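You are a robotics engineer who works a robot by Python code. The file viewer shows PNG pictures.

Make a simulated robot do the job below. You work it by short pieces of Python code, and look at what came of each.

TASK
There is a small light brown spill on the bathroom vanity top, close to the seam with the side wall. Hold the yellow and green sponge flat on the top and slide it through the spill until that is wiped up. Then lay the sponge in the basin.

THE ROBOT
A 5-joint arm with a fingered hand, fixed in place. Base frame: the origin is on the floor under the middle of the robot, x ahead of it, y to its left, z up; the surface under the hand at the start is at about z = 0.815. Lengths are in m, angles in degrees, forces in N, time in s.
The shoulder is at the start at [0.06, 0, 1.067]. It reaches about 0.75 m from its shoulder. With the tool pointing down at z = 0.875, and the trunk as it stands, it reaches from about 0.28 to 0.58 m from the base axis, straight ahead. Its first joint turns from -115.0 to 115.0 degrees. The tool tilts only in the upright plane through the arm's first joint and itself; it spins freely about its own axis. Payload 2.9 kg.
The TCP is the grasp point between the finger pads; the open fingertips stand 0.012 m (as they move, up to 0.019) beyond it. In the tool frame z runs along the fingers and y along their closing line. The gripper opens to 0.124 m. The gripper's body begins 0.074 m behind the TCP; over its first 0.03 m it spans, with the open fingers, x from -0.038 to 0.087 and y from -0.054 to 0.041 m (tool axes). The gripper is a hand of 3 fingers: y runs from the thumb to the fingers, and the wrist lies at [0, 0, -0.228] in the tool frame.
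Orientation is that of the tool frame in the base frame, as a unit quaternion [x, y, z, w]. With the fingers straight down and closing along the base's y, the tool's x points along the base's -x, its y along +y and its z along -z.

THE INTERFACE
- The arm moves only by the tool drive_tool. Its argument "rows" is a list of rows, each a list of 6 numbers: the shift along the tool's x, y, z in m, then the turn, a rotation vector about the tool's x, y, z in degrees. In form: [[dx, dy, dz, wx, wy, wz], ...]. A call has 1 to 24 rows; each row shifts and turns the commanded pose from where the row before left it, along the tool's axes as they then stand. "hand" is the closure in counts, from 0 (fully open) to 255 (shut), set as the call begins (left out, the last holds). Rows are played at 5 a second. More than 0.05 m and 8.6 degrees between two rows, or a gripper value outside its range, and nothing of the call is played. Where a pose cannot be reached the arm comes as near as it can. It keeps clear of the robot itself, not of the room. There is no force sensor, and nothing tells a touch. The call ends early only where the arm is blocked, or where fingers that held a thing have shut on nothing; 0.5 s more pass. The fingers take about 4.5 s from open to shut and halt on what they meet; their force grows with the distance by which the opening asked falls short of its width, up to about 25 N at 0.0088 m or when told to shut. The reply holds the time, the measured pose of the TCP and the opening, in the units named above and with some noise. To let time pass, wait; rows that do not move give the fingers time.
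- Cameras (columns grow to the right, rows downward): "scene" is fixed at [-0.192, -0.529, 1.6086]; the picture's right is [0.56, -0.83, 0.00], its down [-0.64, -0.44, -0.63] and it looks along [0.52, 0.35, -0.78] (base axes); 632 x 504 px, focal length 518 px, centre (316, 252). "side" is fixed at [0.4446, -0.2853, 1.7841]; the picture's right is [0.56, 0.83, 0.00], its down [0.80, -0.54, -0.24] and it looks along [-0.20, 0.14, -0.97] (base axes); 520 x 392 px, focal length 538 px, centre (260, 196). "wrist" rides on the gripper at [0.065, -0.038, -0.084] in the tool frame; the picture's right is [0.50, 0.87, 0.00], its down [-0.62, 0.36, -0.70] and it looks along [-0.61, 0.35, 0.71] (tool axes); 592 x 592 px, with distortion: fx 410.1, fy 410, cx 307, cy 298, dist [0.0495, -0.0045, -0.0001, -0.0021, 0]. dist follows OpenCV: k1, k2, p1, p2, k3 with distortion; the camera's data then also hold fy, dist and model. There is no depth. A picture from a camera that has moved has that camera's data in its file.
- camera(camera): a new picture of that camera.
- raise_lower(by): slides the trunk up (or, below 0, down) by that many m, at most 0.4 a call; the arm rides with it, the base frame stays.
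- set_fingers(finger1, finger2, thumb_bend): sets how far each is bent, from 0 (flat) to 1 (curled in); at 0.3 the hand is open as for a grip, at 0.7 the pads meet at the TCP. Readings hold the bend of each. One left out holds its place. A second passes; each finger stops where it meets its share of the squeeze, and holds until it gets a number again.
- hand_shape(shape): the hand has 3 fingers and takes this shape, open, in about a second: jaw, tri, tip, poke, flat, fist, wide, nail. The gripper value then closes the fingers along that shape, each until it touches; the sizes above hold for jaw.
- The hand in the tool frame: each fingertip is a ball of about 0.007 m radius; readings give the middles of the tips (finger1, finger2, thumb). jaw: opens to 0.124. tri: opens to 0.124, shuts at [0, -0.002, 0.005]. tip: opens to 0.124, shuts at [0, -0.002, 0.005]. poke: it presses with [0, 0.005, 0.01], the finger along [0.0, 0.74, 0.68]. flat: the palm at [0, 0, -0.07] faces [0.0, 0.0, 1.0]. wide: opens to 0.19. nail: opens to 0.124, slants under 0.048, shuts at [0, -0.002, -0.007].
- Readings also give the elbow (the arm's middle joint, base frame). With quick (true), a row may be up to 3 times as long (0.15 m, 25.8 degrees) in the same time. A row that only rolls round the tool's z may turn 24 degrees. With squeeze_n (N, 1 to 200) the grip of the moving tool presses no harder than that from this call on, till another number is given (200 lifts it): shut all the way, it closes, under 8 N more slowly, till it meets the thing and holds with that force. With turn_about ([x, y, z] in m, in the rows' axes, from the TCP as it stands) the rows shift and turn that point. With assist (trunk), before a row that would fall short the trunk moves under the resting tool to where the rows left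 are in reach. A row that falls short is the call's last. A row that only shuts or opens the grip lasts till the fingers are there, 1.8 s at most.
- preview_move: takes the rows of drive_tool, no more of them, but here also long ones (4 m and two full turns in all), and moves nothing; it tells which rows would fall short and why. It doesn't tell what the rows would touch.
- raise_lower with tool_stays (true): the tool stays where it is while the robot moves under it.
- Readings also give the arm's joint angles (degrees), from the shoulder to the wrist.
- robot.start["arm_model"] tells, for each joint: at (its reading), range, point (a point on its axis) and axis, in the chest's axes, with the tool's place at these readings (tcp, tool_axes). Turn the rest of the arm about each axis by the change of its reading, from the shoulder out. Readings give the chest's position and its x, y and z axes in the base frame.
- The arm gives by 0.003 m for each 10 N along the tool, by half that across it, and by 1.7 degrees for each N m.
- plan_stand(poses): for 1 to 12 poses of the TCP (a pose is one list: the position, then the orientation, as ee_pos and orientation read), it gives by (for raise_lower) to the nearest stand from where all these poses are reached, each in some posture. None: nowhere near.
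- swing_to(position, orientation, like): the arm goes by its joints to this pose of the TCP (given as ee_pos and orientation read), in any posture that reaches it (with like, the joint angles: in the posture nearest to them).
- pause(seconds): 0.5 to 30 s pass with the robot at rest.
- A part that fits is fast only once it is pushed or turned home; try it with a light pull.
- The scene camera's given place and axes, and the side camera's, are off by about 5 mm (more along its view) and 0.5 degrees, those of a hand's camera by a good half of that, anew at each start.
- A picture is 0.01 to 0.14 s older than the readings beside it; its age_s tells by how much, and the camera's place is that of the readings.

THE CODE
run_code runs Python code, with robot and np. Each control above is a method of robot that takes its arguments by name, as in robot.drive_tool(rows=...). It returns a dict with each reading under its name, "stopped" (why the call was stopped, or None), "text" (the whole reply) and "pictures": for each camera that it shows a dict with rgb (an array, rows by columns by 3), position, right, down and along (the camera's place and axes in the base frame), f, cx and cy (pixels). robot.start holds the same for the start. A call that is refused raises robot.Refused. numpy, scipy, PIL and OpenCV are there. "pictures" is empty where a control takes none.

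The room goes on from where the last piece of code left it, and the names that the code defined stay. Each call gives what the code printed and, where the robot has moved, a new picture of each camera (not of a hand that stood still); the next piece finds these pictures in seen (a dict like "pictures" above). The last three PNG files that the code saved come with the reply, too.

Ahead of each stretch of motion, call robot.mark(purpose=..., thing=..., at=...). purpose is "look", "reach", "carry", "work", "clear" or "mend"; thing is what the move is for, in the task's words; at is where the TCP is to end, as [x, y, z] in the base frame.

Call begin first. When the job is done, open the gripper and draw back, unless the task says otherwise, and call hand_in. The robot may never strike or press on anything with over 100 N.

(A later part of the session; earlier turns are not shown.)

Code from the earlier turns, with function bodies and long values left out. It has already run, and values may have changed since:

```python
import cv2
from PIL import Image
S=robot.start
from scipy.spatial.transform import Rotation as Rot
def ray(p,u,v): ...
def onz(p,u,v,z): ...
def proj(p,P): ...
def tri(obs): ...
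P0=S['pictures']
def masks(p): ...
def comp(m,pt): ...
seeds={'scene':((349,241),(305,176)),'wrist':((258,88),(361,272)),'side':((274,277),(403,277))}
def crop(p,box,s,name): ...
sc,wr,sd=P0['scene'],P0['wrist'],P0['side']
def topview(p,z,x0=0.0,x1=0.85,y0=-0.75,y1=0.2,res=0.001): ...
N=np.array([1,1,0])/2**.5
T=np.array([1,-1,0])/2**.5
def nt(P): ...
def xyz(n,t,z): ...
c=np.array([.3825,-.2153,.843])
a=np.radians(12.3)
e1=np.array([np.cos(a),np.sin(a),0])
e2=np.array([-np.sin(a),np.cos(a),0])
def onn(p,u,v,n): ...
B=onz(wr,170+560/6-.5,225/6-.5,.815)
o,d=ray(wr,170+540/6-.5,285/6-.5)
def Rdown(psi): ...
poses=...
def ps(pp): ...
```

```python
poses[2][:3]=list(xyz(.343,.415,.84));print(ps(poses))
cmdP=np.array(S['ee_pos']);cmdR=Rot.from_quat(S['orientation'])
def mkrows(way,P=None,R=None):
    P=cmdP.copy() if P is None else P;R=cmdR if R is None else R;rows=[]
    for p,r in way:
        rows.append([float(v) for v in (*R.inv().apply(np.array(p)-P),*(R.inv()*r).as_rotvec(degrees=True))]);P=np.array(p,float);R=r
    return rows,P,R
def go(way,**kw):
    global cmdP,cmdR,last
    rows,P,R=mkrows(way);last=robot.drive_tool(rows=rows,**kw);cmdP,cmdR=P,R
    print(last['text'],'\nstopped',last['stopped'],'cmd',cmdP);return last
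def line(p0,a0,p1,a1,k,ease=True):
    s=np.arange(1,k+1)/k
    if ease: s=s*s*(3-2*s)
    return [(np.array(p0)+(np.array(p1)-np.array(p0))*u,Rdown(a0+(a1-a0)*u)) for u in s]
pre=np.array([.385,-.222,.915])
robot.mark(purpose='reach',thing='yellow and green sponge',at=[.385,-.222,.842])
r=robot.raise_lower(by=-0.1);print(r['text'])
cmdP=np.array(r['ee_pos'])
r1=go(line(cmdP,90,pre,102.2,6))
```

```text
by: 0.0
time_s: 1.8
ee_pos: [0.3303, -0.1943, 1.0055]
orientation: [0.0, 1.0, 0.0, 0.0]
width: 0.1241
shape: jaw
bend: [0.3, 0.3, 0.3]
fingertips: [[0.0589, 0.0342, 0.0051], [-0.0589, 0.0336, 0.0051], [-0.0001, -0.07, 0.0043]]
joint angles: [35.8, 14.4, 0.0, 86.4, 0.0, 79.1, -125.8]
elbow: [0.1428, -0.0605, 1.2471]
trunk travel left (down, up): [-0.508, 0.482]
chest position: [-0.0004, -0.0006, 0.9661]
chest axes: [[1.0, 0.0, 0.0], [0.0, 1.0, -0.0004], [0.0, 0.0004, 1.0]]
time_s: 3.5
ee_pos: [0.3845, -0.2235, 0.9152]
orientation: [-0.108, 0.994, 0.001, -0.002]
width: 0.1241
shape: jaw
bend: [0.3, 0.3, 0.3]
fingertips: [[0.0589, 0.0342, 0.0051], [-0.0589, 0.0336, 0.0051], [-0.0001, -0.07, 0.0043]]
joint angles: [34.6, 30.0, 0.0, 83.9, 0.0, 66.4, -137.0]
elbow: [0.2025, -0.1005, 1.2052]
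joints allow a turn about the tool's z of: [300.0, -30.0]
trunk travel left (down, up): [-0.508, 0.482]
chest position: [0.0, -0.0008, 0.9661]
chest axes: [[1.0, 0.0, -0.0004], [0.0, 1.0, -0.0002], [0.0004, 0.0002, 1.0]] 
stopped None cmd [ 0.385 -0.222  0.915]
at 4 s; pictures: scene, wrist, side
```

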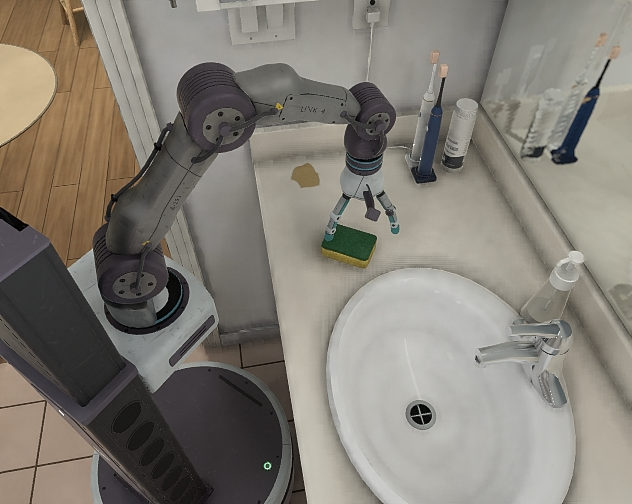

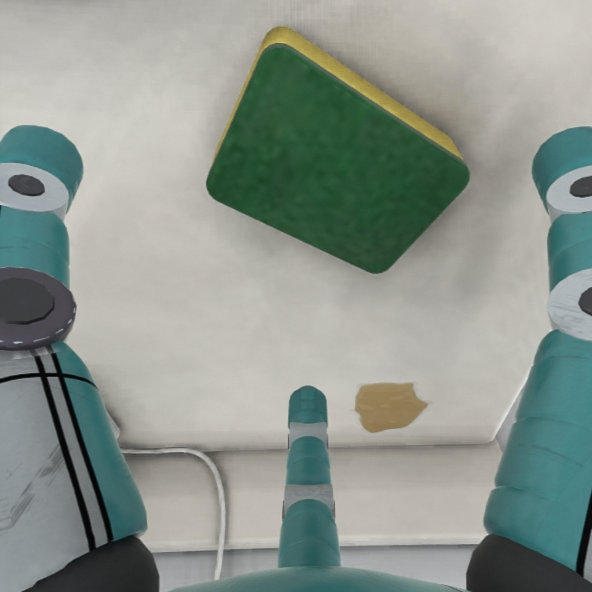

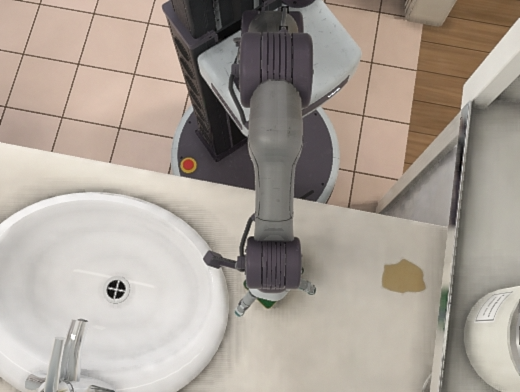

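```python
P1=dict(seen)
ws=[robot.camera(camera='wrist') for _ in range(8)]
print(np.array([w['pictures']['wrist']['position'] for w in ws]))
print([w.get('ee_pos') for w in ws])
def avgcam(name,k=8):
    ps_=[robot.camera(camera=name)['pictures'][name] for _ in range(k)]
    p=dict(ps_[0])
    for key in('position','right','down','along'): p[key]=np.mean([q[key] for q in ps_],0)
    p['rgb']=np.mean([q['rgb'] for q in ps_],0).round().astype(np.uint8);return p
w1=avgcam('wrist')
g,s=masks(w1);gm,gc=comp(g,(330,160));sm,sc_=comp(s,(388,405))
vv,uu=np.nonzero(gm&~cv2.erode(gm.astype(np.uint8),np.ones((3,3))).astype(bool))
for z in(.835,.84,.843,.846,.85):
    print(z,cv2.minAreaRect(np.array([onz(w1,u,v,z)[:2] for u,v in zip(uu,vv)],np.float32)*1000))
vv,uu=np.nonzero(sm)
for z in (.815,.82):
    q=nt(np.array([onz(w1,u,v,z) for u,v in zip(uu,vv)]));print(q.min(0),q.max(0),'seam',nt(onz(w1,494,443,z)),nt(onz(w1,250,449,z)))
Image.fromarray(topview(w1,.843,.28,.48,-.32,-.12,.00025)).save('a.png')
s1=avgcam('scene',3);d1=avgcam('side',3)
def tipsW(r):
    return np.array(r['ee_pos'])+Rot.from_quat(r['orientation']).apply(np.array(r['fingertips']))
def overlay(p,pts,box,s,name):
    im=np.array(Image.fromarray(p['rgb']).crop(box).resize(((box[2]-box[0])*s,(box[3]-box[1])*s),Image.BICUBIC))
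    for P in pts:
        u,v=proj(p,P);cv2.circle(im,(int((u+.5-box[0])*s),int((v+.5-box[1])*s)),4,(255,0,0),-1)
    Image.fromarray(im).save(name)
overlay(s1,tipsW(r1),(300,160,420,280),8,'b.png');overlay(w1,tipsW(r1),(0,0,592,592),2,'c.png')
```

```text
[[ 0.3287 -0.2728  1.0008]
 [ 0.3287 -0.2728  1.0008]
 [ 0.3287 -0.2728  1.0008]
 [ 0.3287 -0.2728  1.0008]
 [ 0.3287 -0.2728  1.0008]
 [ 0.3287 -0.2728  1.0008]
 [ 0.3287 -0.2728  1.0008]
 [ 0.3287 -0.2728  1.0008]]
[None, None, None, None, None, None, None, None]
0.835 ((386.9509582519531, -200.54380798339844), (68.84184265136719, 100.27140045166016), 12.191039085388184)
0.84 ((385.1944274902344, -202.72283935546875), (66.76585388183594, 97.2475357055664), 12.190896034240723)
0.843 ((384.140380859375, -204.03024291992188), (65.52021789550781, 95.43321990966797), 12.191008567810059)
0.846 ((383.0863342285156, -205.33761596679688), (64.2745590209961, 93.61888885498047), 12.191000938415527)
0.85 ((381.6809997558594, -207.08084106445312), (62.613731384277344, 91.19981384277344), 12.190951347351074)
[0.3211 0.3374 0.815 ] [0.3982 0.3967 0.815 ] seam [0.426 0.262 0.815] [0.4273 0.4978 0.815 ]
[0.3136 0.3398 0.82  ] [0.3885 0.3975 0.82  ] seam [0.4156 0.2664 0.82  ] [0.4169 0.4958 0.82  ]
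at 4 s; pictures: a.png, b.png, c.png
```

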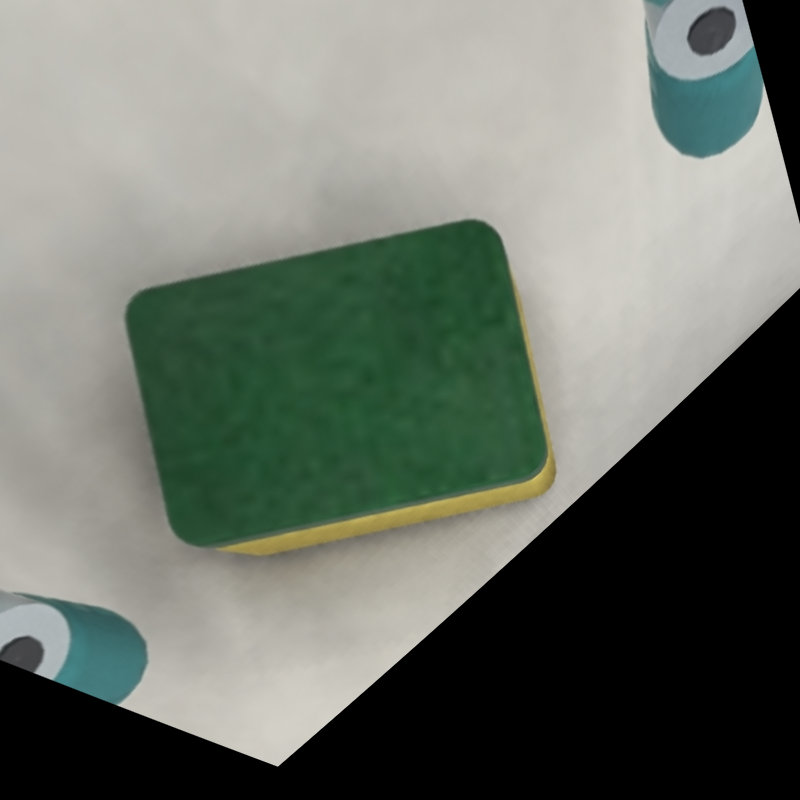

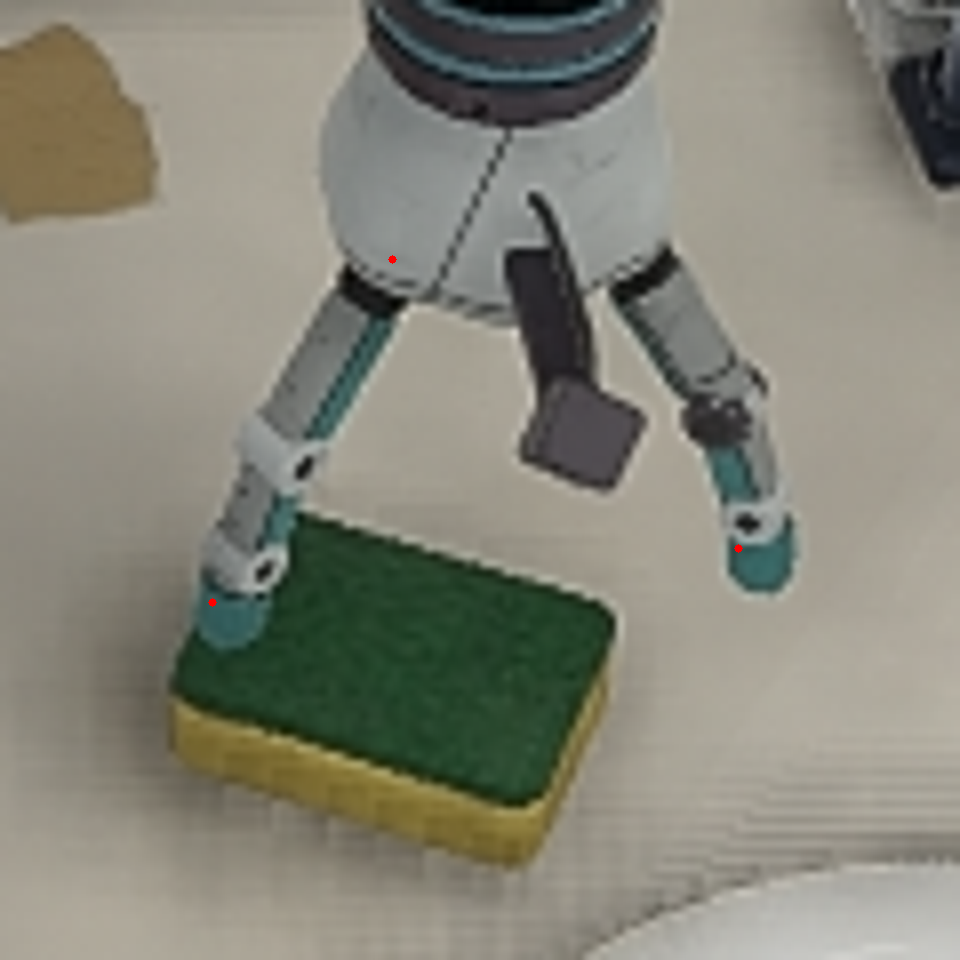

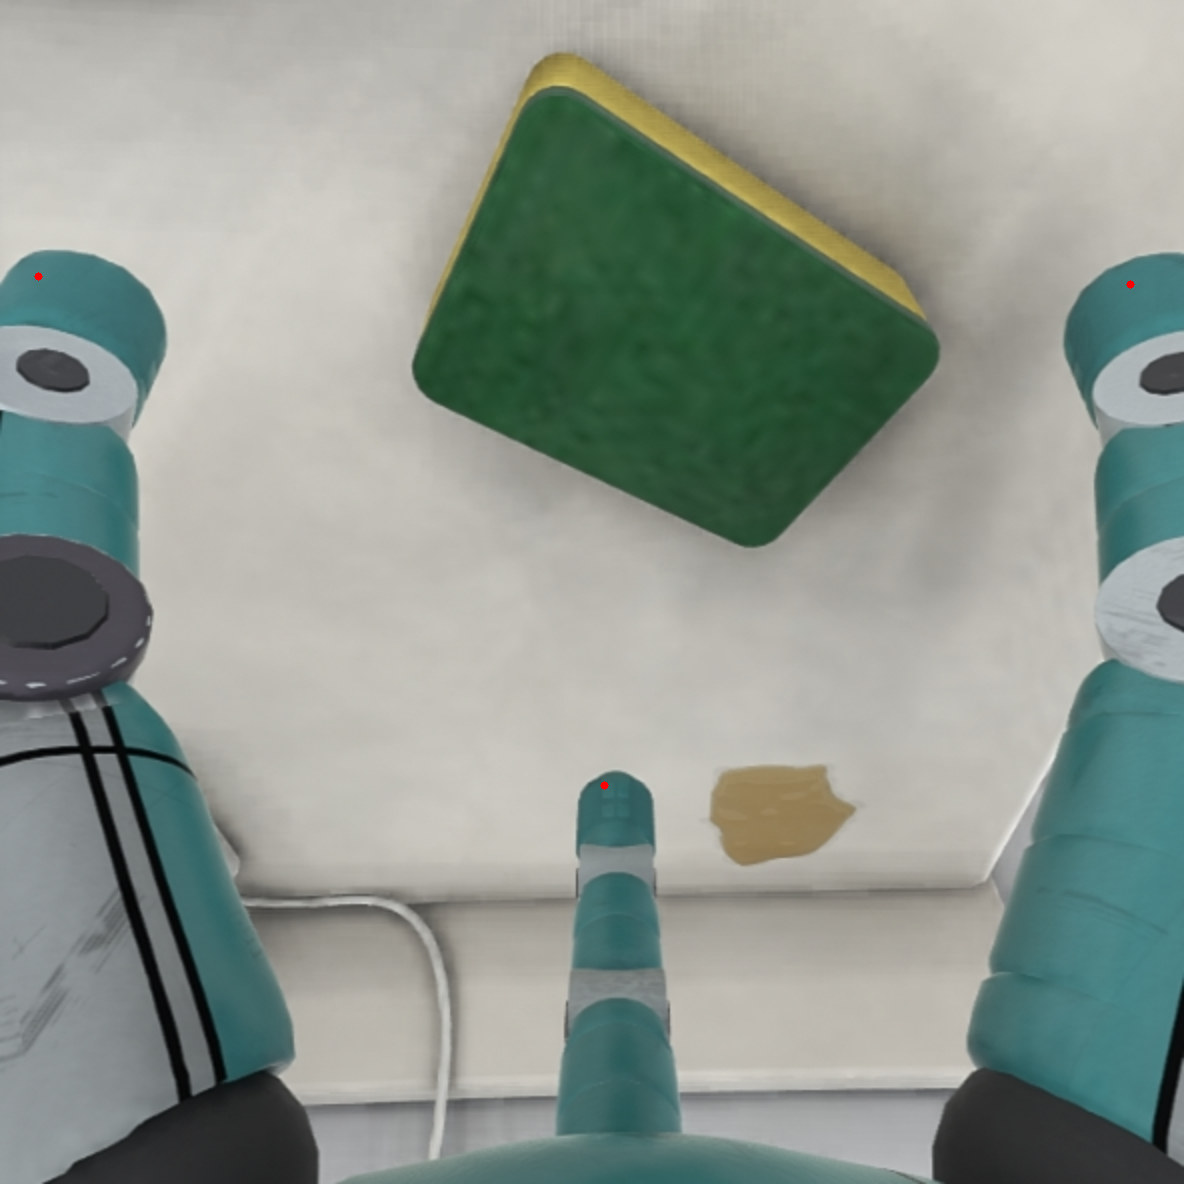

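```python
from scipy.optimize import least_squares
def rect_corners(p,seed,z=.845):
    # subpixel rectangle of the green top, as pixel corners
    res=.00025;x1,y1=.48,-.11
    tv=topview(p,z,.28,x1,-.32,y1,res).astype(float)
    R_=cv2.GaussianBlur(tv[...,0],(0,0),1)
    m=(R_<115)&(tv[...,1]>tv[...,2]+6)
    m,_=comp(m,(400,390));cn=max(cv2.findContours(m.astype(np.uint8),0,1)[0],key=len)[:,0].astype(float)
    W=np.stack([x1-cn[:,1]*res,y1-cn[:,0]*res],1);c=W.mean(0);A=(W-c)@e1[:2];B=(W-c)@e2[:2]
    la=[np.polyfit(B[(s*A>.02)&(abs(B)<.033)],A[(s*A>.02)&(abs(B)<.033)],1) for s in(-1,1)]
    lb=[np.polyfit(A[(s*B>.03)&(abs(A)<.02)],B[(s*B>.03)&(abs(A)<.02)],1) for s in(-1,1)]
    out=[]
    for a_ in la:
        for b_ in lb:
            ab=np.linalg.solve([[1,-a_[0]],[-b_[0],1]],[a_[1],b_[1]]);out.append(proj(p,[*(c+ab[0]*e1[:2]+ab[1]*e2[:2]),z]))
    return out
def spill_c(p):
    res=.0005;tv=topview(p,.815,.43,.6,-.1,.07,res);m,c=comp(masks({'rgb':tv})[1],(175,175));return proj(p,[.6-c[1]*res,.07-c[0]*res,.815])
views={'sc':(sc,0),'sd':(sd,1),'w0':(wr,2),'w1':(w1,2)}
obs=[]
for k,(p,_) in views.items():
    for i,uv in enumerate(rect_corners(p,None)): obs.append((k,i,uv,.6))
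    obs.append((k,4,spill_c(p),.4))
obs+=[('sc',5,(253.7,162.5),1.2),('w0',5,(453.5,293),1),('w1',5,(494,442),1)]
tip0=tipsW(S);tip1=tipsW(r1)
fix=[('sc',tip1[0],(328.1,237.2),.8),('sc',tip1[2],(394.7,230),.8),('sc',tip0[0],(240+289/6-.5,110+308/6-.5),.8),('sc',tip0[2],(240+781/6-.5,110+333/6-.5),.8),
('sd',tip0[0],(220+480/5-.5,180+311/5-.5),1),('sd',tip0[2],(222,248),1),('sd',tip1[2],(239,310.5),1.2),('sd',tip1[1],(311.5,289.5),1.2),
('w0',tip0[1],(307.3,401.5),1.5),('w1',tip1[1],(307.3,401.5),1.5),('w0',tip0[2],(35,154),4),('w0',tip0[0],(578,156),4),('w1',tip1[2],(35,154),4),('w1',tip1[0],(578,156),4)]
def corr(p,d):
    q=dict(p);M=np.stack([p['right'],p['down'],p['along']],1);q['position']=p['position']+M@d[:3]
    M=M@Rot.from_rotvec(d[3:]).as_matrix();q['right'],q['down'],q['along']=M.T;return q
def unpack(x):
    D=x[:30].reshape(5,6);cx,cy,zt,ang,w,l,z0,sx,sy,kx,ky=x[30:]
    a=np.array([np.cos(ang),np.sin(ang),0]);b=np.array([-a[1],a[0],0])
    pts=[np.array([cx,cy,zt])+i*w/2*a+j*l/2*b for i in(-1,1) for j in(-1,1)]+[[sx,sy,z0],[kx,ky,z0]]
    V={k:corr(p,D[i]+(D[3] if k=='w0' else D[4] if k=='w1' else 0)) for k,(p,i) in views.items()};return D,pts,V
sig=np.array([[.004,.004,.008]+[.006]*3]*2+[[.0025,.0025,.004]+[.004]*3]+[[.001]*3+[.002]*3]*2)
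def resid(x):
    D,pts,V=unpack(x);r=[(D/sig).ravel(),[(x[36]-.815)/.003]]
    for k,i,uv,s in obs:r.append((proj(V[k],pts[i])-uv)/s)
    for k,P,uv,s in fix:r.append((proj(V[k],P)-uv)/s)
    return np.concatenate(r)
x0=np.r_[np.zeros(30),.383,-.21,.843,.213,.062,.092,.815,.51,-.02,.48,.1]
sol=least_squares(resid,x0,x_scale=.003);D,pts,V=unpack(sol.x)
print(D,sol.x[30:],np.sqrt(np.diag(np.linalg.inv(sol.jac.T@sol.jac)))[30:],sol.fun[30:].round(1),sep='\n')
overlay(corr(d1,D[1]),tip1,(200,230,340,340),7,'a.png')
w=V['w1'];B=onz(w,370,87,sol.x[36]);print('bottom edge offset',(B-np.r_[sol.x[30:32],0])@e1)
crop(w1,(250,10,480,190),5,'b.png')
```

```text
[[ 0.0164 -0.0024  0.0085  0.0012 -0.023  -0.0197]
 [-0.04   -0.0739 -0.0648 -0.0553  0.0277 -0.0397]
 [-0.0045 -0.0024 -0.0051  0.0098  0.022   0.0032]
 [-0.0014  0.0002 -0.0004 -0.003   0.0037 -0.0021]
 [ 0.0007 -0.0006  0.0001  0.0054  0.0018  0.0029]]
[ 0.3804 -0.2034  0.8326  0.2149  0.0707  0.1055  0.8065  0.5109 -0.0021
  0.4786  0.1231]
[0.0006 0.0006 0.0012 0.0032 0.0004 0.0006 0.0014 0.0012 0.0013 0.0016
 0.0022]
[ -2.8  18.5  -1.   -5.3  -7.3 -16.6   1.1   4.    5.6  -2.8   0.3   8.9
  -0.5   5.3   7.6   2.5  -3.6   5.9   8.6  -6.6   6.4   2.1  -4.4  -9.7
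  -5.5  -1.1   1.7   5.2   4.8   3.4   3.9   1.2  -2.   -1.3   1.2  -1.
  -1.7   5.1   1.8   0.4  -0.4  -1.   -0.6   0.4   1.5  -0.5  -2.3   1.3
  -0.5   1.6   1.4   0.9  -0.4   0.7   1.1 -38.9 -52.1  14.8  14.3   5.3
   1.4  -0.2   3.9  -0.1  -1.7  -3.6   1.2   3.4   1.1  -3.6   2.4   0.9
   3.1  -6.6   3.6]
bottom edge offset -0.03448495706621622
at 4 s; pictures: a.png, b.png
```

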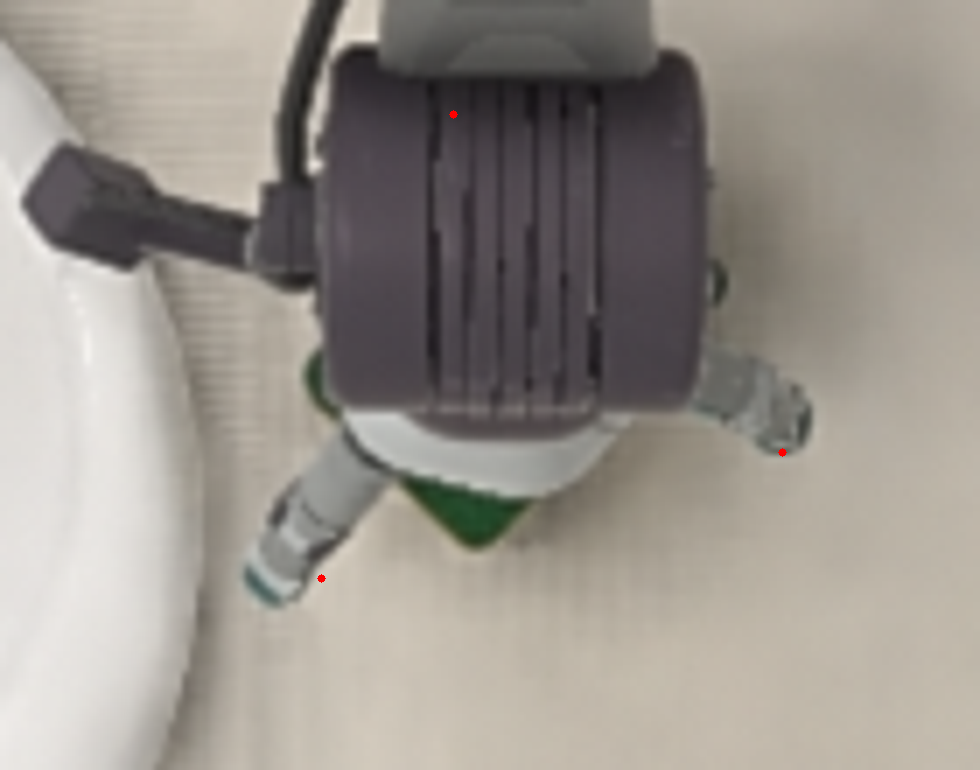

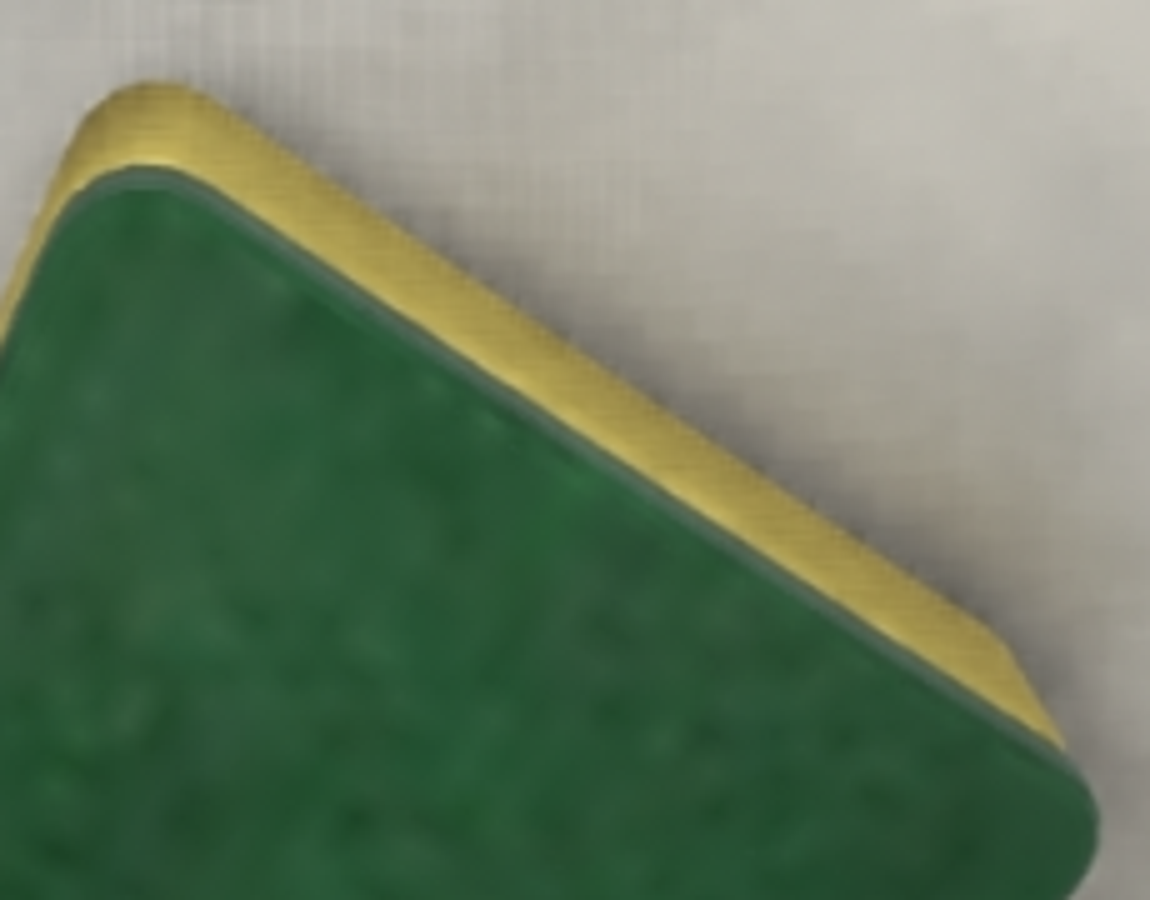

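```python
fix[4]=('sd',tip0[1],fix[4][2],1)
def rect_corners(p,seed,z=.845):
    res=.00025;x1,y1=.48,-.11
    tv=cv2.GaussianBlur(topview(p,z,.28,x1,-.32,y1,res).astype(float),(0,0),1)
    m=(tv[...,0]<108)&(tv[...,1]>tv[...,0]+8)
    m,_=comp(m,(400,390));cn=max(cv2.findContours(m.astype(np.uint8),0,1)[0],key=len)[:,0].astype(float)
    W=np.stack([x1-cn[:,1]*res,y1-cn[:,0]*res],1);c=W.mean(0);A=(W-c)@e1[:2];B=(W-c)@e2[:2]
    la=[np.polyfit(B[(s*A>.02)&(abs(B)<.033)],A[(s*A>.02)&(abs(B)<.033)],1) for s in(-1,1)]
    lb=[np.polyfit(A[(s*B>.03)&(abs(A)<.02)],B[(s*B>.03)&(abs(A)<.02)],1) for s in(-1,1)]
    out=[]
    for a_ in la:
        for b_ in lb:
            ab=np.linalg.solve([[1,-a_[0]],[-b_[0],1]],[a_[1],b_[1]]);out.append(proj(p,[*(c+ab[0]*e1[:2]+ab[1]*e2[:2]),z]))
    return out
obs=[]
for k,(p,_) in views.items():
    for i,uv in enumerate(rect_corners(p,None)): obs.append((k,i,uv,.7 if (k=='sd' or i>1) else 2))
    obs.append((k,4,spill_c(p),.4))
obs+=[('sc',5,(253.7,162.5),1.2),('w0',5,(453.5,293),1),('w1',5,(494,442),1)]
sol=least_squares(resid,x0,x_scale=.003);D,pts,V=unpack(sol.x)
print(D,sol.x[30:],np.sqrt(np.diag(np.linalg.inv(sol.jac.T@sol.jac)))[30:],sol.fun[30:].round(1),sep='\n')
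z0=sol.x[36]
for k,seed in(('sc',(305,176)),('sd',(403,277)),('w0',(361,272)),('w1',(388,405))):
    p=V[k];sm,_=comp(masks(p)[1],seed);vv,uu=np.nonzero(sm);q=nt(np.array([onz(p,u,v,z0) for u,v in zip(uu,vv)]));print(k,q.min(0),q.max(0))
print(nt(np.array(pts[5])),nt(onz(V['w1'],250,449,z0)))
print('bottom edge offset',(onz(V['w1'],370,78.5,z0)-np.r_[sol.x[30:32],0])@e1)
```

```text
[[ 0.0001 -0.002   0.0103  0.0019 -0.0038 -0.0012]
 [-0.0023 -0.0041  0.0022 -0.0007  0.0057  0.    ]
 [-0.0025 -0.0028 -0.0008  0.0023  0.0019 -0.0007]
 [ 0.     -0.     -0.      0.0001  0.0003  0.0001]
 [-0.0004 -0.0004 -0.      0.0004  0.0002 -0.0003]]
[ 0.3814 -0.2104  0.8464  0.2133  0.0646  0.0935  0.8161  0.5098 -0.0173
  0.4802  0.1028]
[0.0006 0.0006 0.0013 0.0044 0.0006 0.0007 0.0014 0.0011 0.0013 0.0015
 0.0022]
[ 0.4  0.2 -0.6  0.4 -0.4 -0.5 -0.2 -0.3 -0.2 -0.3  0.5  0.3 -0.4 -0.1
  0.3  0.7 -0.1  0.6  0.6  0.1  0.3  0.1  0.2 -0.2  0.1  0.2 -0.  -0.4
 -0.3  0.4 -0.2 -0.1 -0.2  0.  -0.1 -0.3 -0.3  0.4  0.1 -0.3  0.1  0.8
  0.1 -0.5  0.7  0.7 -0.2  0.1 -0.5 -0.  -0.1  0.2  0.2  0.4  0.1 -1.1
 -1.  -0.3 -0.3  0.   0.5 -0.9 -0.4  0.6 -0.   0.5 -0.4 -0.6 -0.2 -0.4
  0.4 -0.   0.2 -0.9  0.8]
sc [0.3122 0.3421 0.8161] [0.3892 0.4003 0.8161]
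sd [0.3113 0.3401 0.8161] [0.3874 0.3997 0.8161]
w0 [0.3124 0.3416 0.8161] [0.3877 0.3996 0.8161]
w1 [0.3123 0.341  0.8161] [0.3875 0.3992 0.8161]
[0.4123 0.2669 0.8161] [0.416  0.498  0.8161]
bottom edge offset -0.03228768625580909
at 4 s; pictures: none, as the robot has not moved
```

```python
G=np.array([.3832,-.2175,.8425])
robot.mark(purpose='reach',thing='yellow and green sponge',at=G.tolist())
r2=go(line(cmdP,102.2,G,102.2,6),hand=50,squeeze_n=18)
w2=corr(robot.camera(camera='wrist')['pictures']['wrist'],D[2])
overlay(w2,list(pts[:4])+list(tipsW(r2)),(0,0,592,592),2,'a.png')
print(Rot.from_quat(r2['orientation']).inv().apply(np.array(pts[:4])-r2['ee_pos']))
```

```text
time_s: 5.1
ee_pos: [0.3829, -0.2157, 0.8409]
orientation: [-0.108, 0.994, 0.001, -0.002]
width: 0.0929
shape: jaw
bend: [0.39, 0.39, 0.41]
fingertips: [[0.0481, 0.0268, 0.0045], [-0.0472, 0.027, 0.0048], [0.0005, -0.0558, 0.0043]]
joint angles: [33.9, 34.9, 0.0, 94.9, 0.0, 50.5, -136.2]
elbow: [0.2213, -0.1074, 1.1893]
joints allow a turn about the tool's z of: [300.0, -30.0]
trunk travel left (down, up): [-0.508, 0.482]
chest position: [0.0001, -0.0008, 0.9661]
chest axes: [[1.0, 0.0, -0.0005], [0.0, 1.0, -0.0002], [0.0005, 0.0002, 1.0]] 
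stopped None cmd [ 0.3832 -0.2175  0.8425]
[[ 0.0328 -0.0411 -0.0055]
 [ 0.0325  0.0524 -0.0053]
 [-0.0318 -0.0413 -0.0057]
 [-0.0321  0.0522 -0.0055]]
at 5 s; pictures: scene, wrist, side, a.png
```

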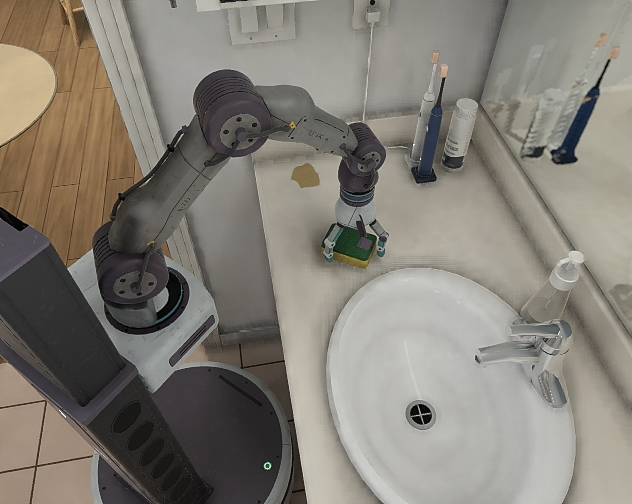

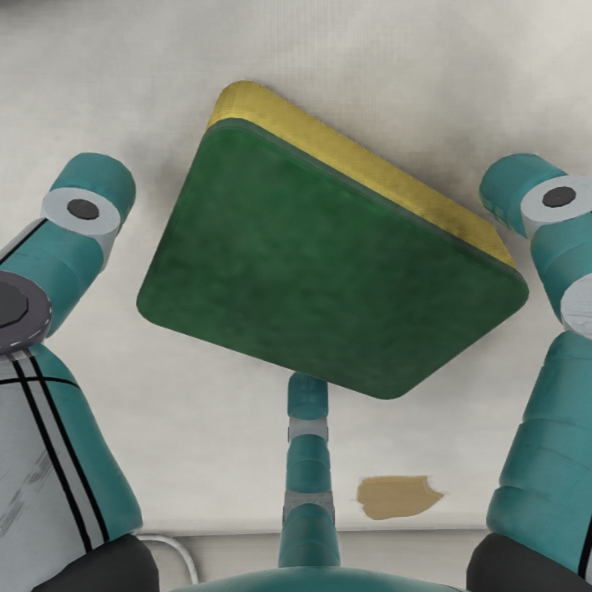

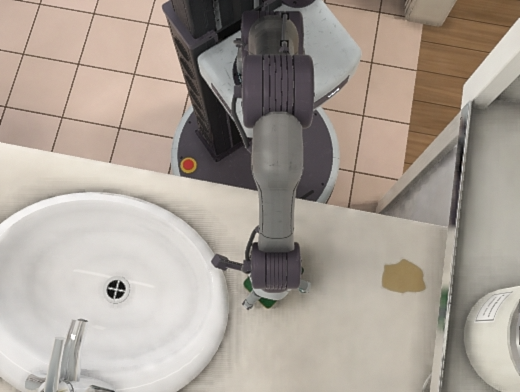

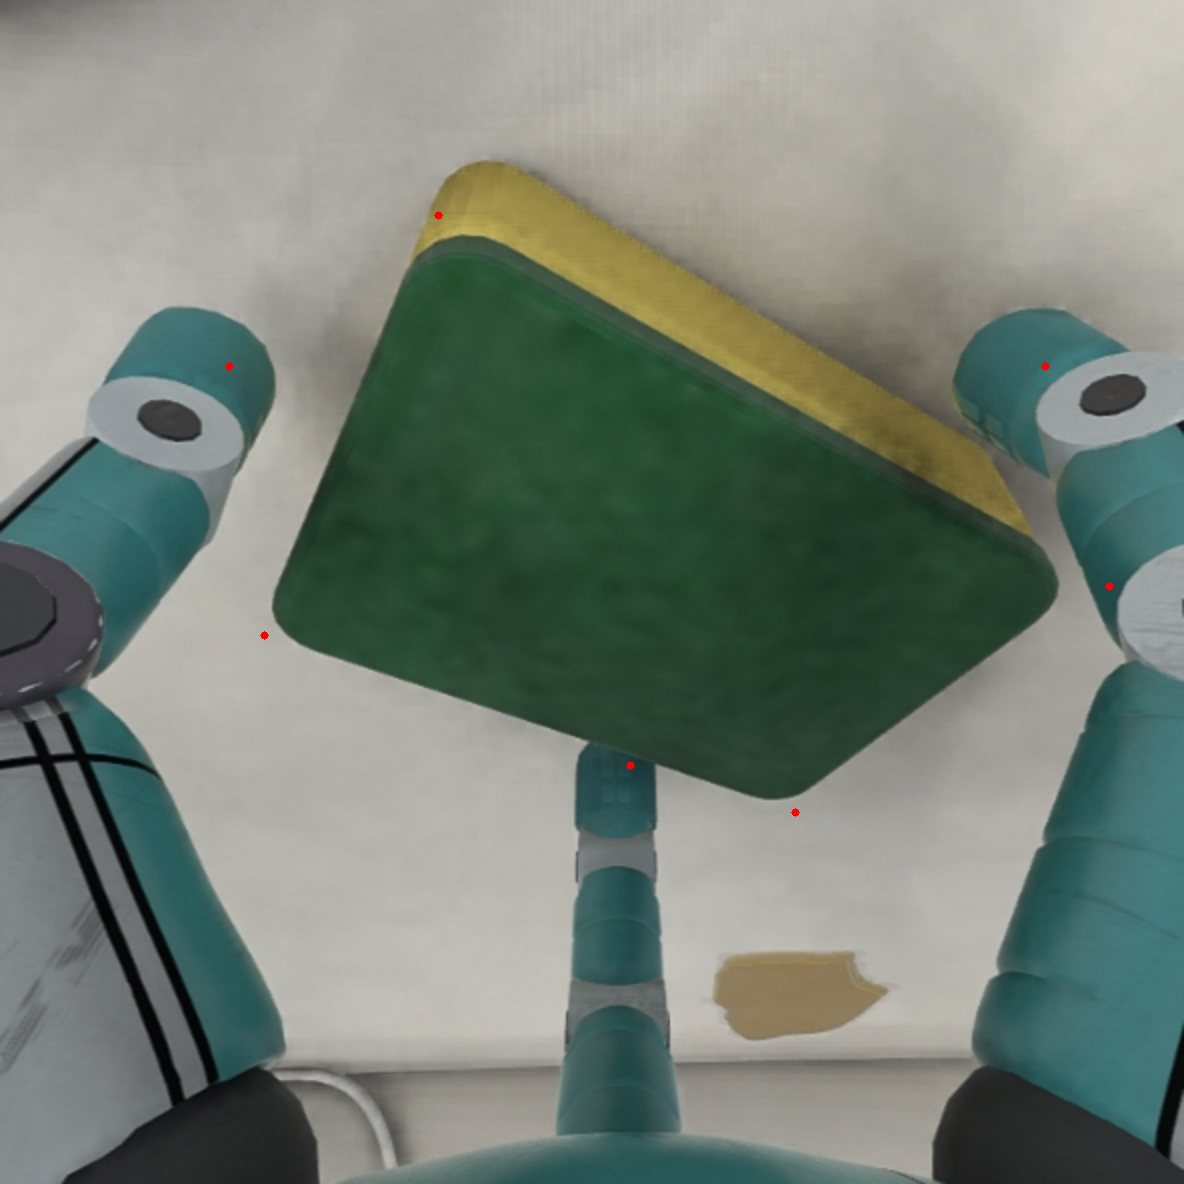

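```python
G=np.array([.3832,-.2175,.8362])
robot.mark(purpose='reach',thing='yellow and green sponge',at=G.tolist())
r3=go([(G,Rdown(102.2))]*7,hand=118,squeeze_n=18)
```

```text
time_s: 7.1
ee_pos: [0.3836, -0.2163, 0.8348]
orientation: [-0.108, 0.994, 0.001, -0.002]
width: 0.0491
shape: jaw
bend: [0.55, 0.56, 0.52]
fingertips: [[0.0263, 0.0146, 0.0043], [-0.0251, 0.015, 0.0048], [0.0, -0.0346, 0.005]]
joint angles: [33.9, 35.5, 0.0, 95.3, 0.0, 49.4, -136.3]
elbow: [0.2249, -0.1092, 1.1867]
joints allow a turn about the tool's z of: [300.0, -30.0]
trunk travel left (down, up): [-0.508, 0.482]
chest position: [0.0001, -0.0008, 0.9661]
chest axes: [[1.0, 0.0, -0.0005], [0.0, 1.0, -0.0002], [0.0005, 0.0002, 1.0]] 
stopped None cmd [ 0.3832 -0.2175  0.8362]
at 7 s; pictures: scene, wrist, side
```

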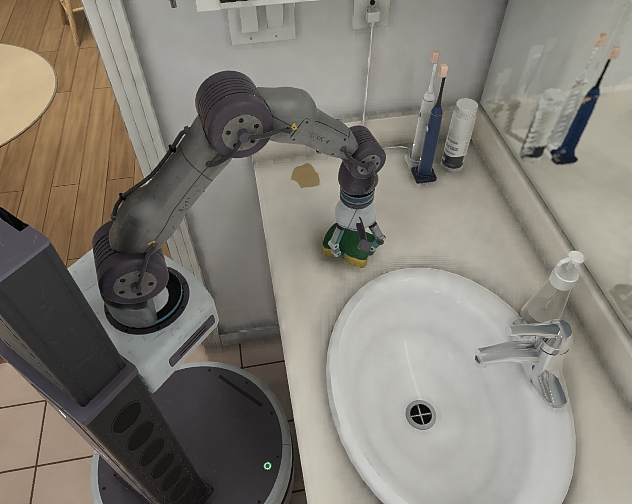

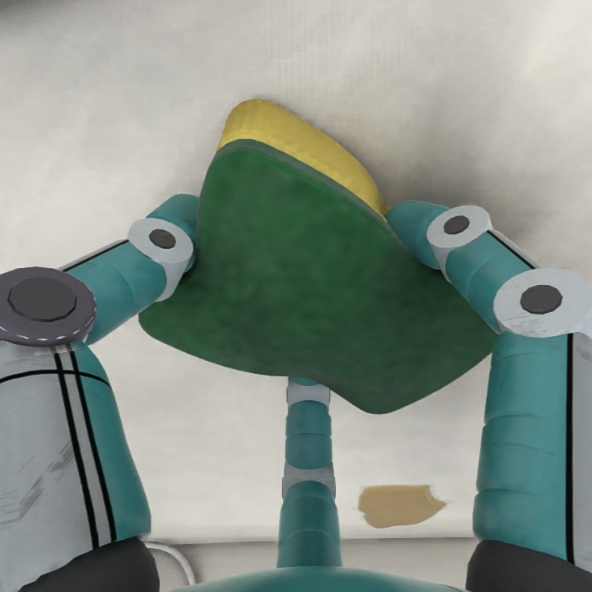

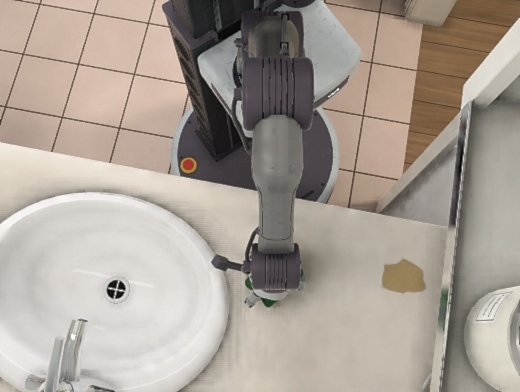

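```python
w3=corr(seen['wrist'],D[2]);s3=corr(seen['scene'],D[0])
def tool(r,P): return Rot.from_quat(r['orientation']).inv().apply(np.array(P)-r['ee_pos'])
for uv in [(380,413),(420,399),(460,374),(492,350),(139,320),(232,146),(300,168),(250,372)]:
    print(uv,tool(r3,onz(w3,*uv,.8464)))
for uv in [(250,99),(300,122),(350,155)]: print('bottom',tool(r3,onz(w3,*uv,.816)))
crop(s3,(300,190,410,290),9,'a.png')
print('seam',nt(onz(w3,420,539,.816)))
```

```text
(380, 413) [-0.0295  0.0445 -0.0116]
(420, 399) [-0.0159  0.0505 -0.0115]
(460, 374) [ 0.0008  0.0517 -0.0115]
(492, 350) [ 0.0139  0.0511 -0.0114]
(139, 320) [-0.0229 -0.0385 -0.0118]
(232, 146) [ 0.0324 -0.0357 -0.0116]
(300, 168) [ 0.0349 -0.023  -0.0115]
(250, 372) [-0.0298 -0.0039 -0.0117]
bottom [ 0.0304 -0.0344  0.0188]
bottom [ 0.0318 -0.0216  0.0189]
bottom [ 0.0309 -0.0061  0.0189]
seam [0.4133 0.3482 0.816 ]
at 7 s; pictures: a.png
```

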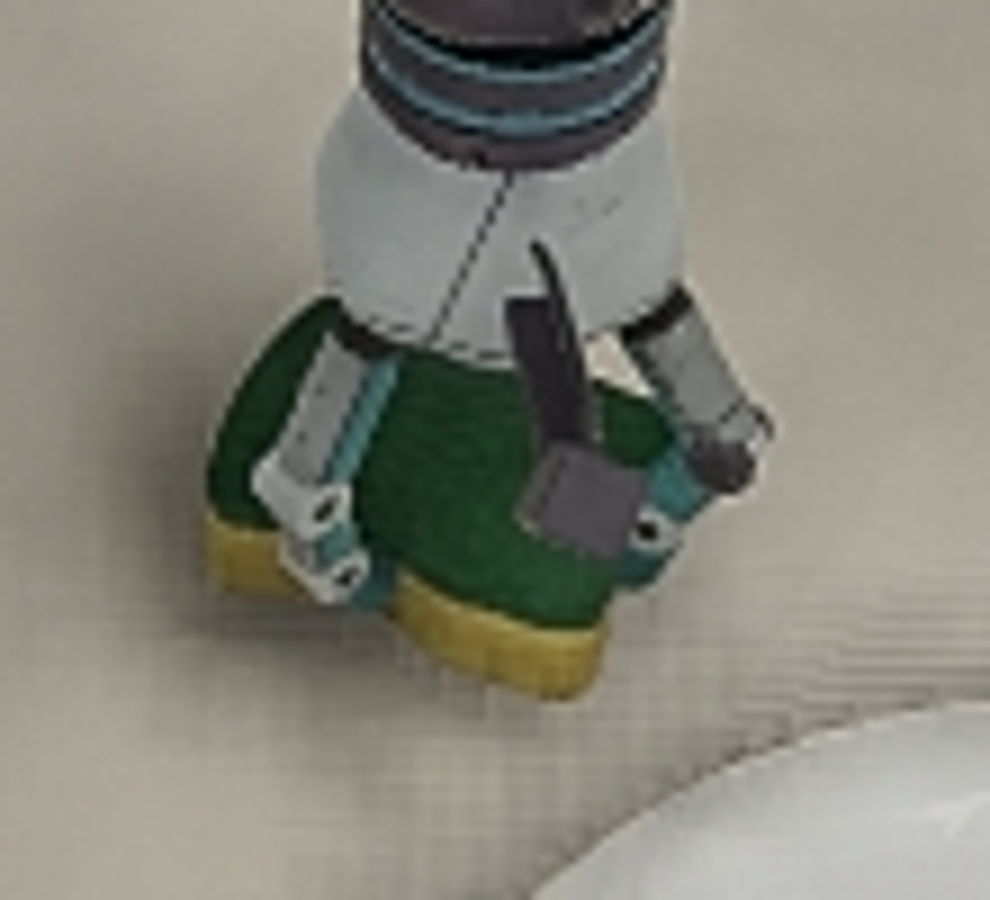

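```python
crop(s3,(170,0,410,70),6,'a.png')
for uv in [(197,11),(219,9),(290,1)]:
    P,e=tri([(s3,*uv),(V['sd'],461,112)]);print(uv,nt(P),e,[nt(onn(s3,*uv,n)) for n in(.266,.28,.30)])
A=xyz(.3435,.308,.833);Bk=xyz(.3435,.42,.833)
def arc(p0,a0,p1,a1,k,h):
    out=[]
    for i in range(1,k+1):
        s=i/k;u=np.clip((s-.08)/.80,0,1);u=u*u*(3-2*u)
        p=p0+(p1-p0)*u;p[2]+=h*np.sin(np.pi*s)**.8 if i<k else 0
        out.append((p,Rdown(a0+(a1-a0)*u)))
    return out
carry=arc(cmdP,102.2,A,45,15,.04);stroke=line(A,45,Bk,45,9)
rows=mkrows(carry+stroke)[0];print(np.abs(rows).max(0));print(robot.preview_move(rows=rows)['text'])
```

```text
(197, 11) [0.2953 0.2177 1.2169] [0.0148, 0.0148] [array([0.266 , 0.2064, 1.2392]), array([0.28  , 0.2058, 1.2325]), array([0.3   , 0.2049, 1.2231])]
(219, 9) [0.2867 0.2389 1.229 ] [0.0008, 0.0008] [array([0.266 , 0.2383, 1.2392]), array([0.28  , 0.2383, 1.2326]), array([0.3   , 0.2382, 1.2231])]
(290, 1) [0.2504 0.3063 1.2764] [0.0416, 0.0416] [array([0.266 , 0.3434, 1.2416]), array([0.28  , 0.3453, 1.235 ]), array([0.3   , 0.348 , 1.2256])]
[0.0186 0.0316 0.0114 0.     0.     7.1156]
every row is in reach
fingertips at the last pose, as now bent (base frame): [[0.533, -0.026, 0.825], [0.569, -0.063, 0.825], [0.516, -0.08, 0.826]]
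at 7 s; pictures: scene, wrist, side, a.png
```

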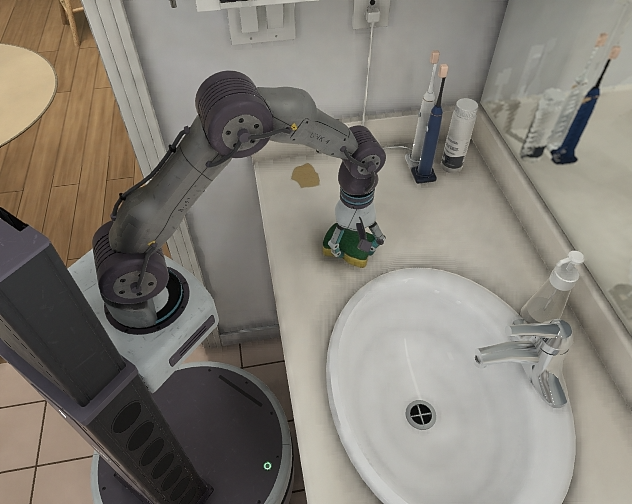

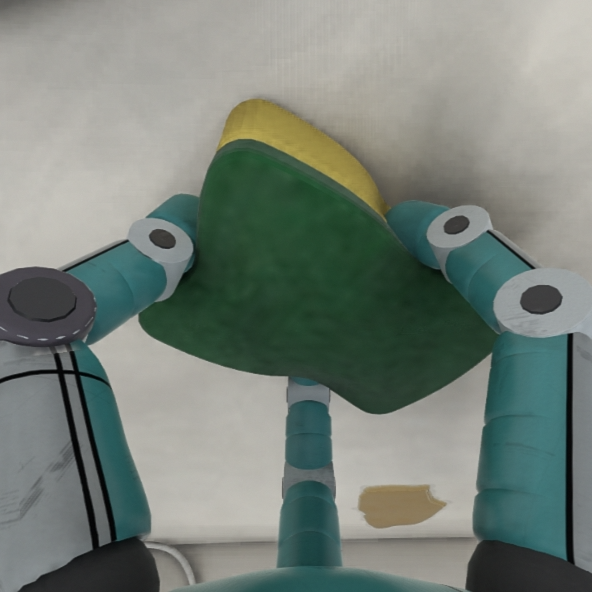

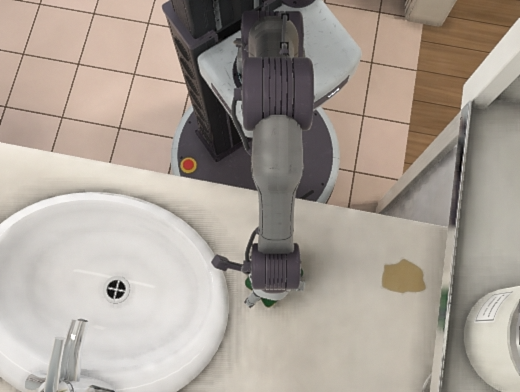

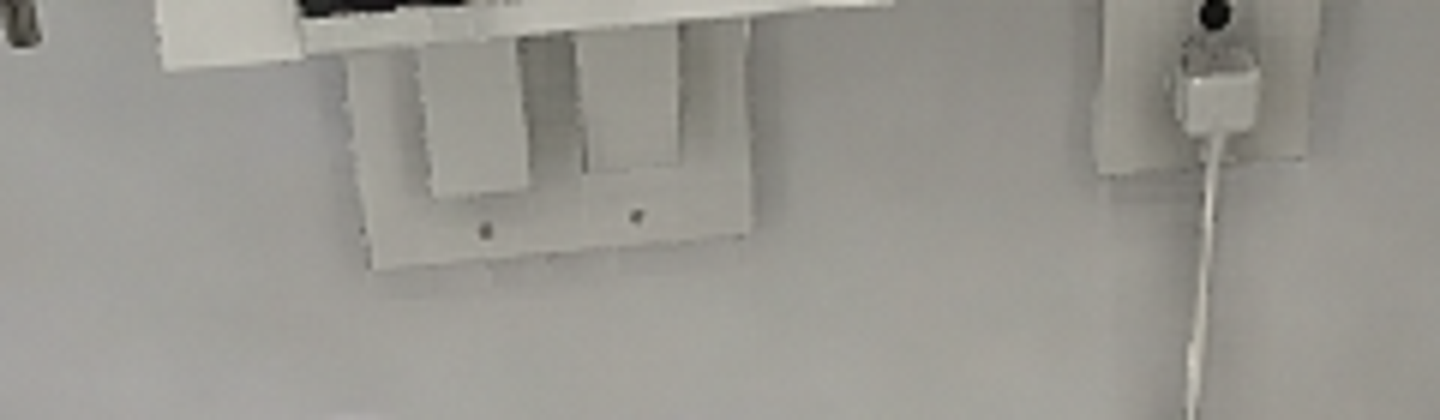

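```python
A=xyz(.3435,.308,.839)
robot.mark(purpose='carry',thing='yellow and green sponge',at=A.tolist())
r4=go(arc(cmdP,102.2,A,45,15,.028))
print(nt(np.array(r4['ee_pos'])),nt(tipsW(r4)))
```

```text
time_s: 11.2
ee_pos: [0.4604, 0.0248, 0.837]
orientation: [0.383, 0.924, 0.0, 0.001]
width: 0.0516
shape: jaw
bend: [0.53, 0.53, 0.51]
fingertips: [[0.0287, 0.0164, 0.0068], [-0.0283, 0.0159, 0.0054], [0.0003, -0.0365, 0.0067]]
joint angles: [-3.3, 37.1, 0.0, 91.4, 0.0, 51.4, -41.7]
elbow: [0.2607, 0.0111, 1.1802]
joints allow a turn about the tool's z of: [210.0, -130.0]
trunk travel left (down, up): [-0.508, 0.482]
chest position: [0.0005, 0.0005, 0.967]
chest axes: [[1.0, 0.0, -0.0008], [0.0, 1.0, -0.0012], [0.0008, 0.0012, 1.0]] 
stopped None cmd [0.4607 0.0251 0.839 ]
[0.3431 0.308  0.837 ] [[0.3595 0.2793 0.8302]
 [0.359  0.3363 0.8317]
 [0.3066 0.3077 0.8303]]
at 11 s; pictures: scene, wrist, side
```

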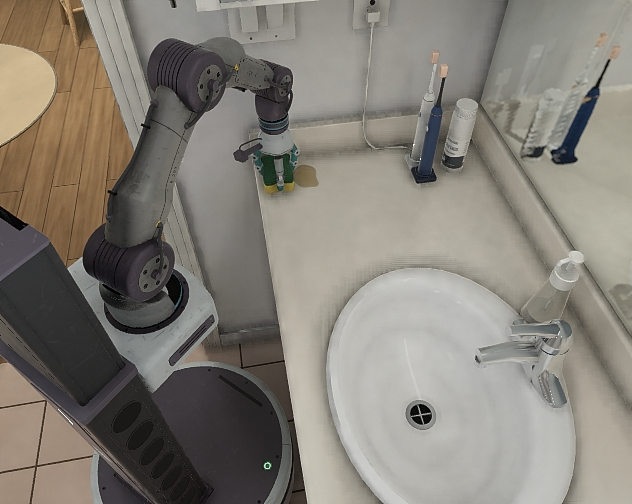

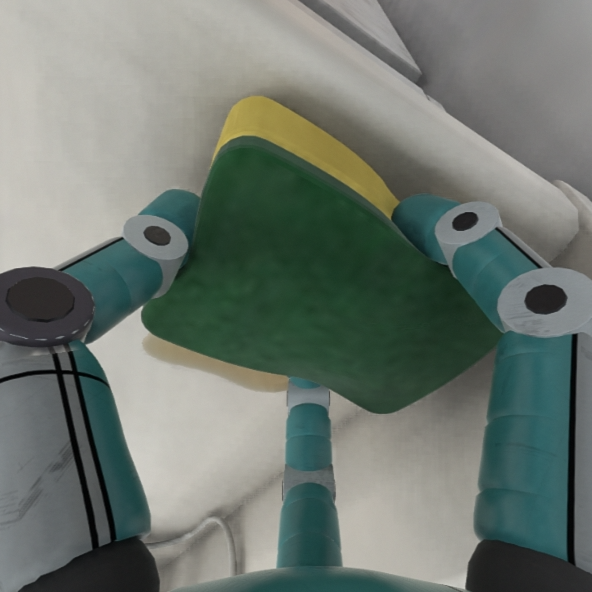

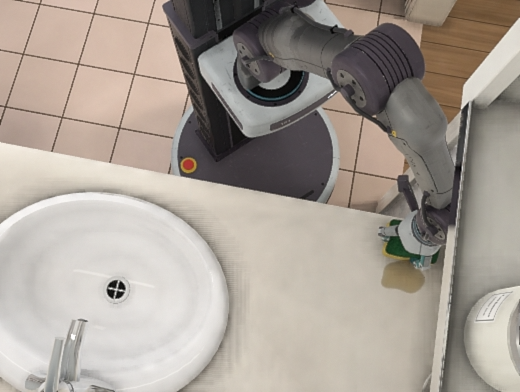

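```python
zW=.8343
A2=xyz(.344,.309,zW);Bk=xyz(.344,.42,zW)
robot.mark(purpose='work',thing='light brown spill',at=Bk.tolist())
r5=go(line(cmdP,45,A2,45,2,False)+line(A2,45,Bk,45,11))
print(nt(np.array(r5['ee_pos'])),nt(tipsW(r5)))
s5=robot.camera(camera='scene')['pictures']['scene'];d5=robot.camera(camera='side')['pictures']['side']
crop(s5,(250,120,370,220),8,'a.png');crop(d5,(350,220,460,330),8,'b.png')
```

```text
time_s: 14.1
ee_pos: [0.5397, -0.0549, 0.8344]
orientation: [0.383, 0.924, -0.001, 0.0]
width: 0.052
shape: jaw
bend: [0.53, 0.53, 0.51]
fingertips: [[0.0295, 0.0171, 0.0055], [-0.0283, 0.0159, 0.0054], [0.0001, -0.0372, 0.0044]]
joint angles: [6.8, 54.8, 0.0, 55.5, 0.0, 69.8, -51.8]
elbow: [0.3187, -0.0325, 1.1107]
joints allow a turn about the tool's z of: [220.0, -120.0]
trunk travel left (down, up): [-0.508, 0.482]
chest position: [0.0003, 0.0004, 0.967]
chest axes: [[1.0, 0.0, -0.0006], [0.0, 1.0, -0.0011], [0.0006, 0.0011, 1.0]] 
stopped None cmd [ 0.5402 -0.0537  0.8343]
[0.3428 0.4204 0.8344] [[0.3599 0.391  0.8288]
 [0.3587 0.4488 0.829 ]
 [0.3056 0.4203 0.8301]]
at 14 s; pictures: scene, wrist, side, a.png, b.png
```

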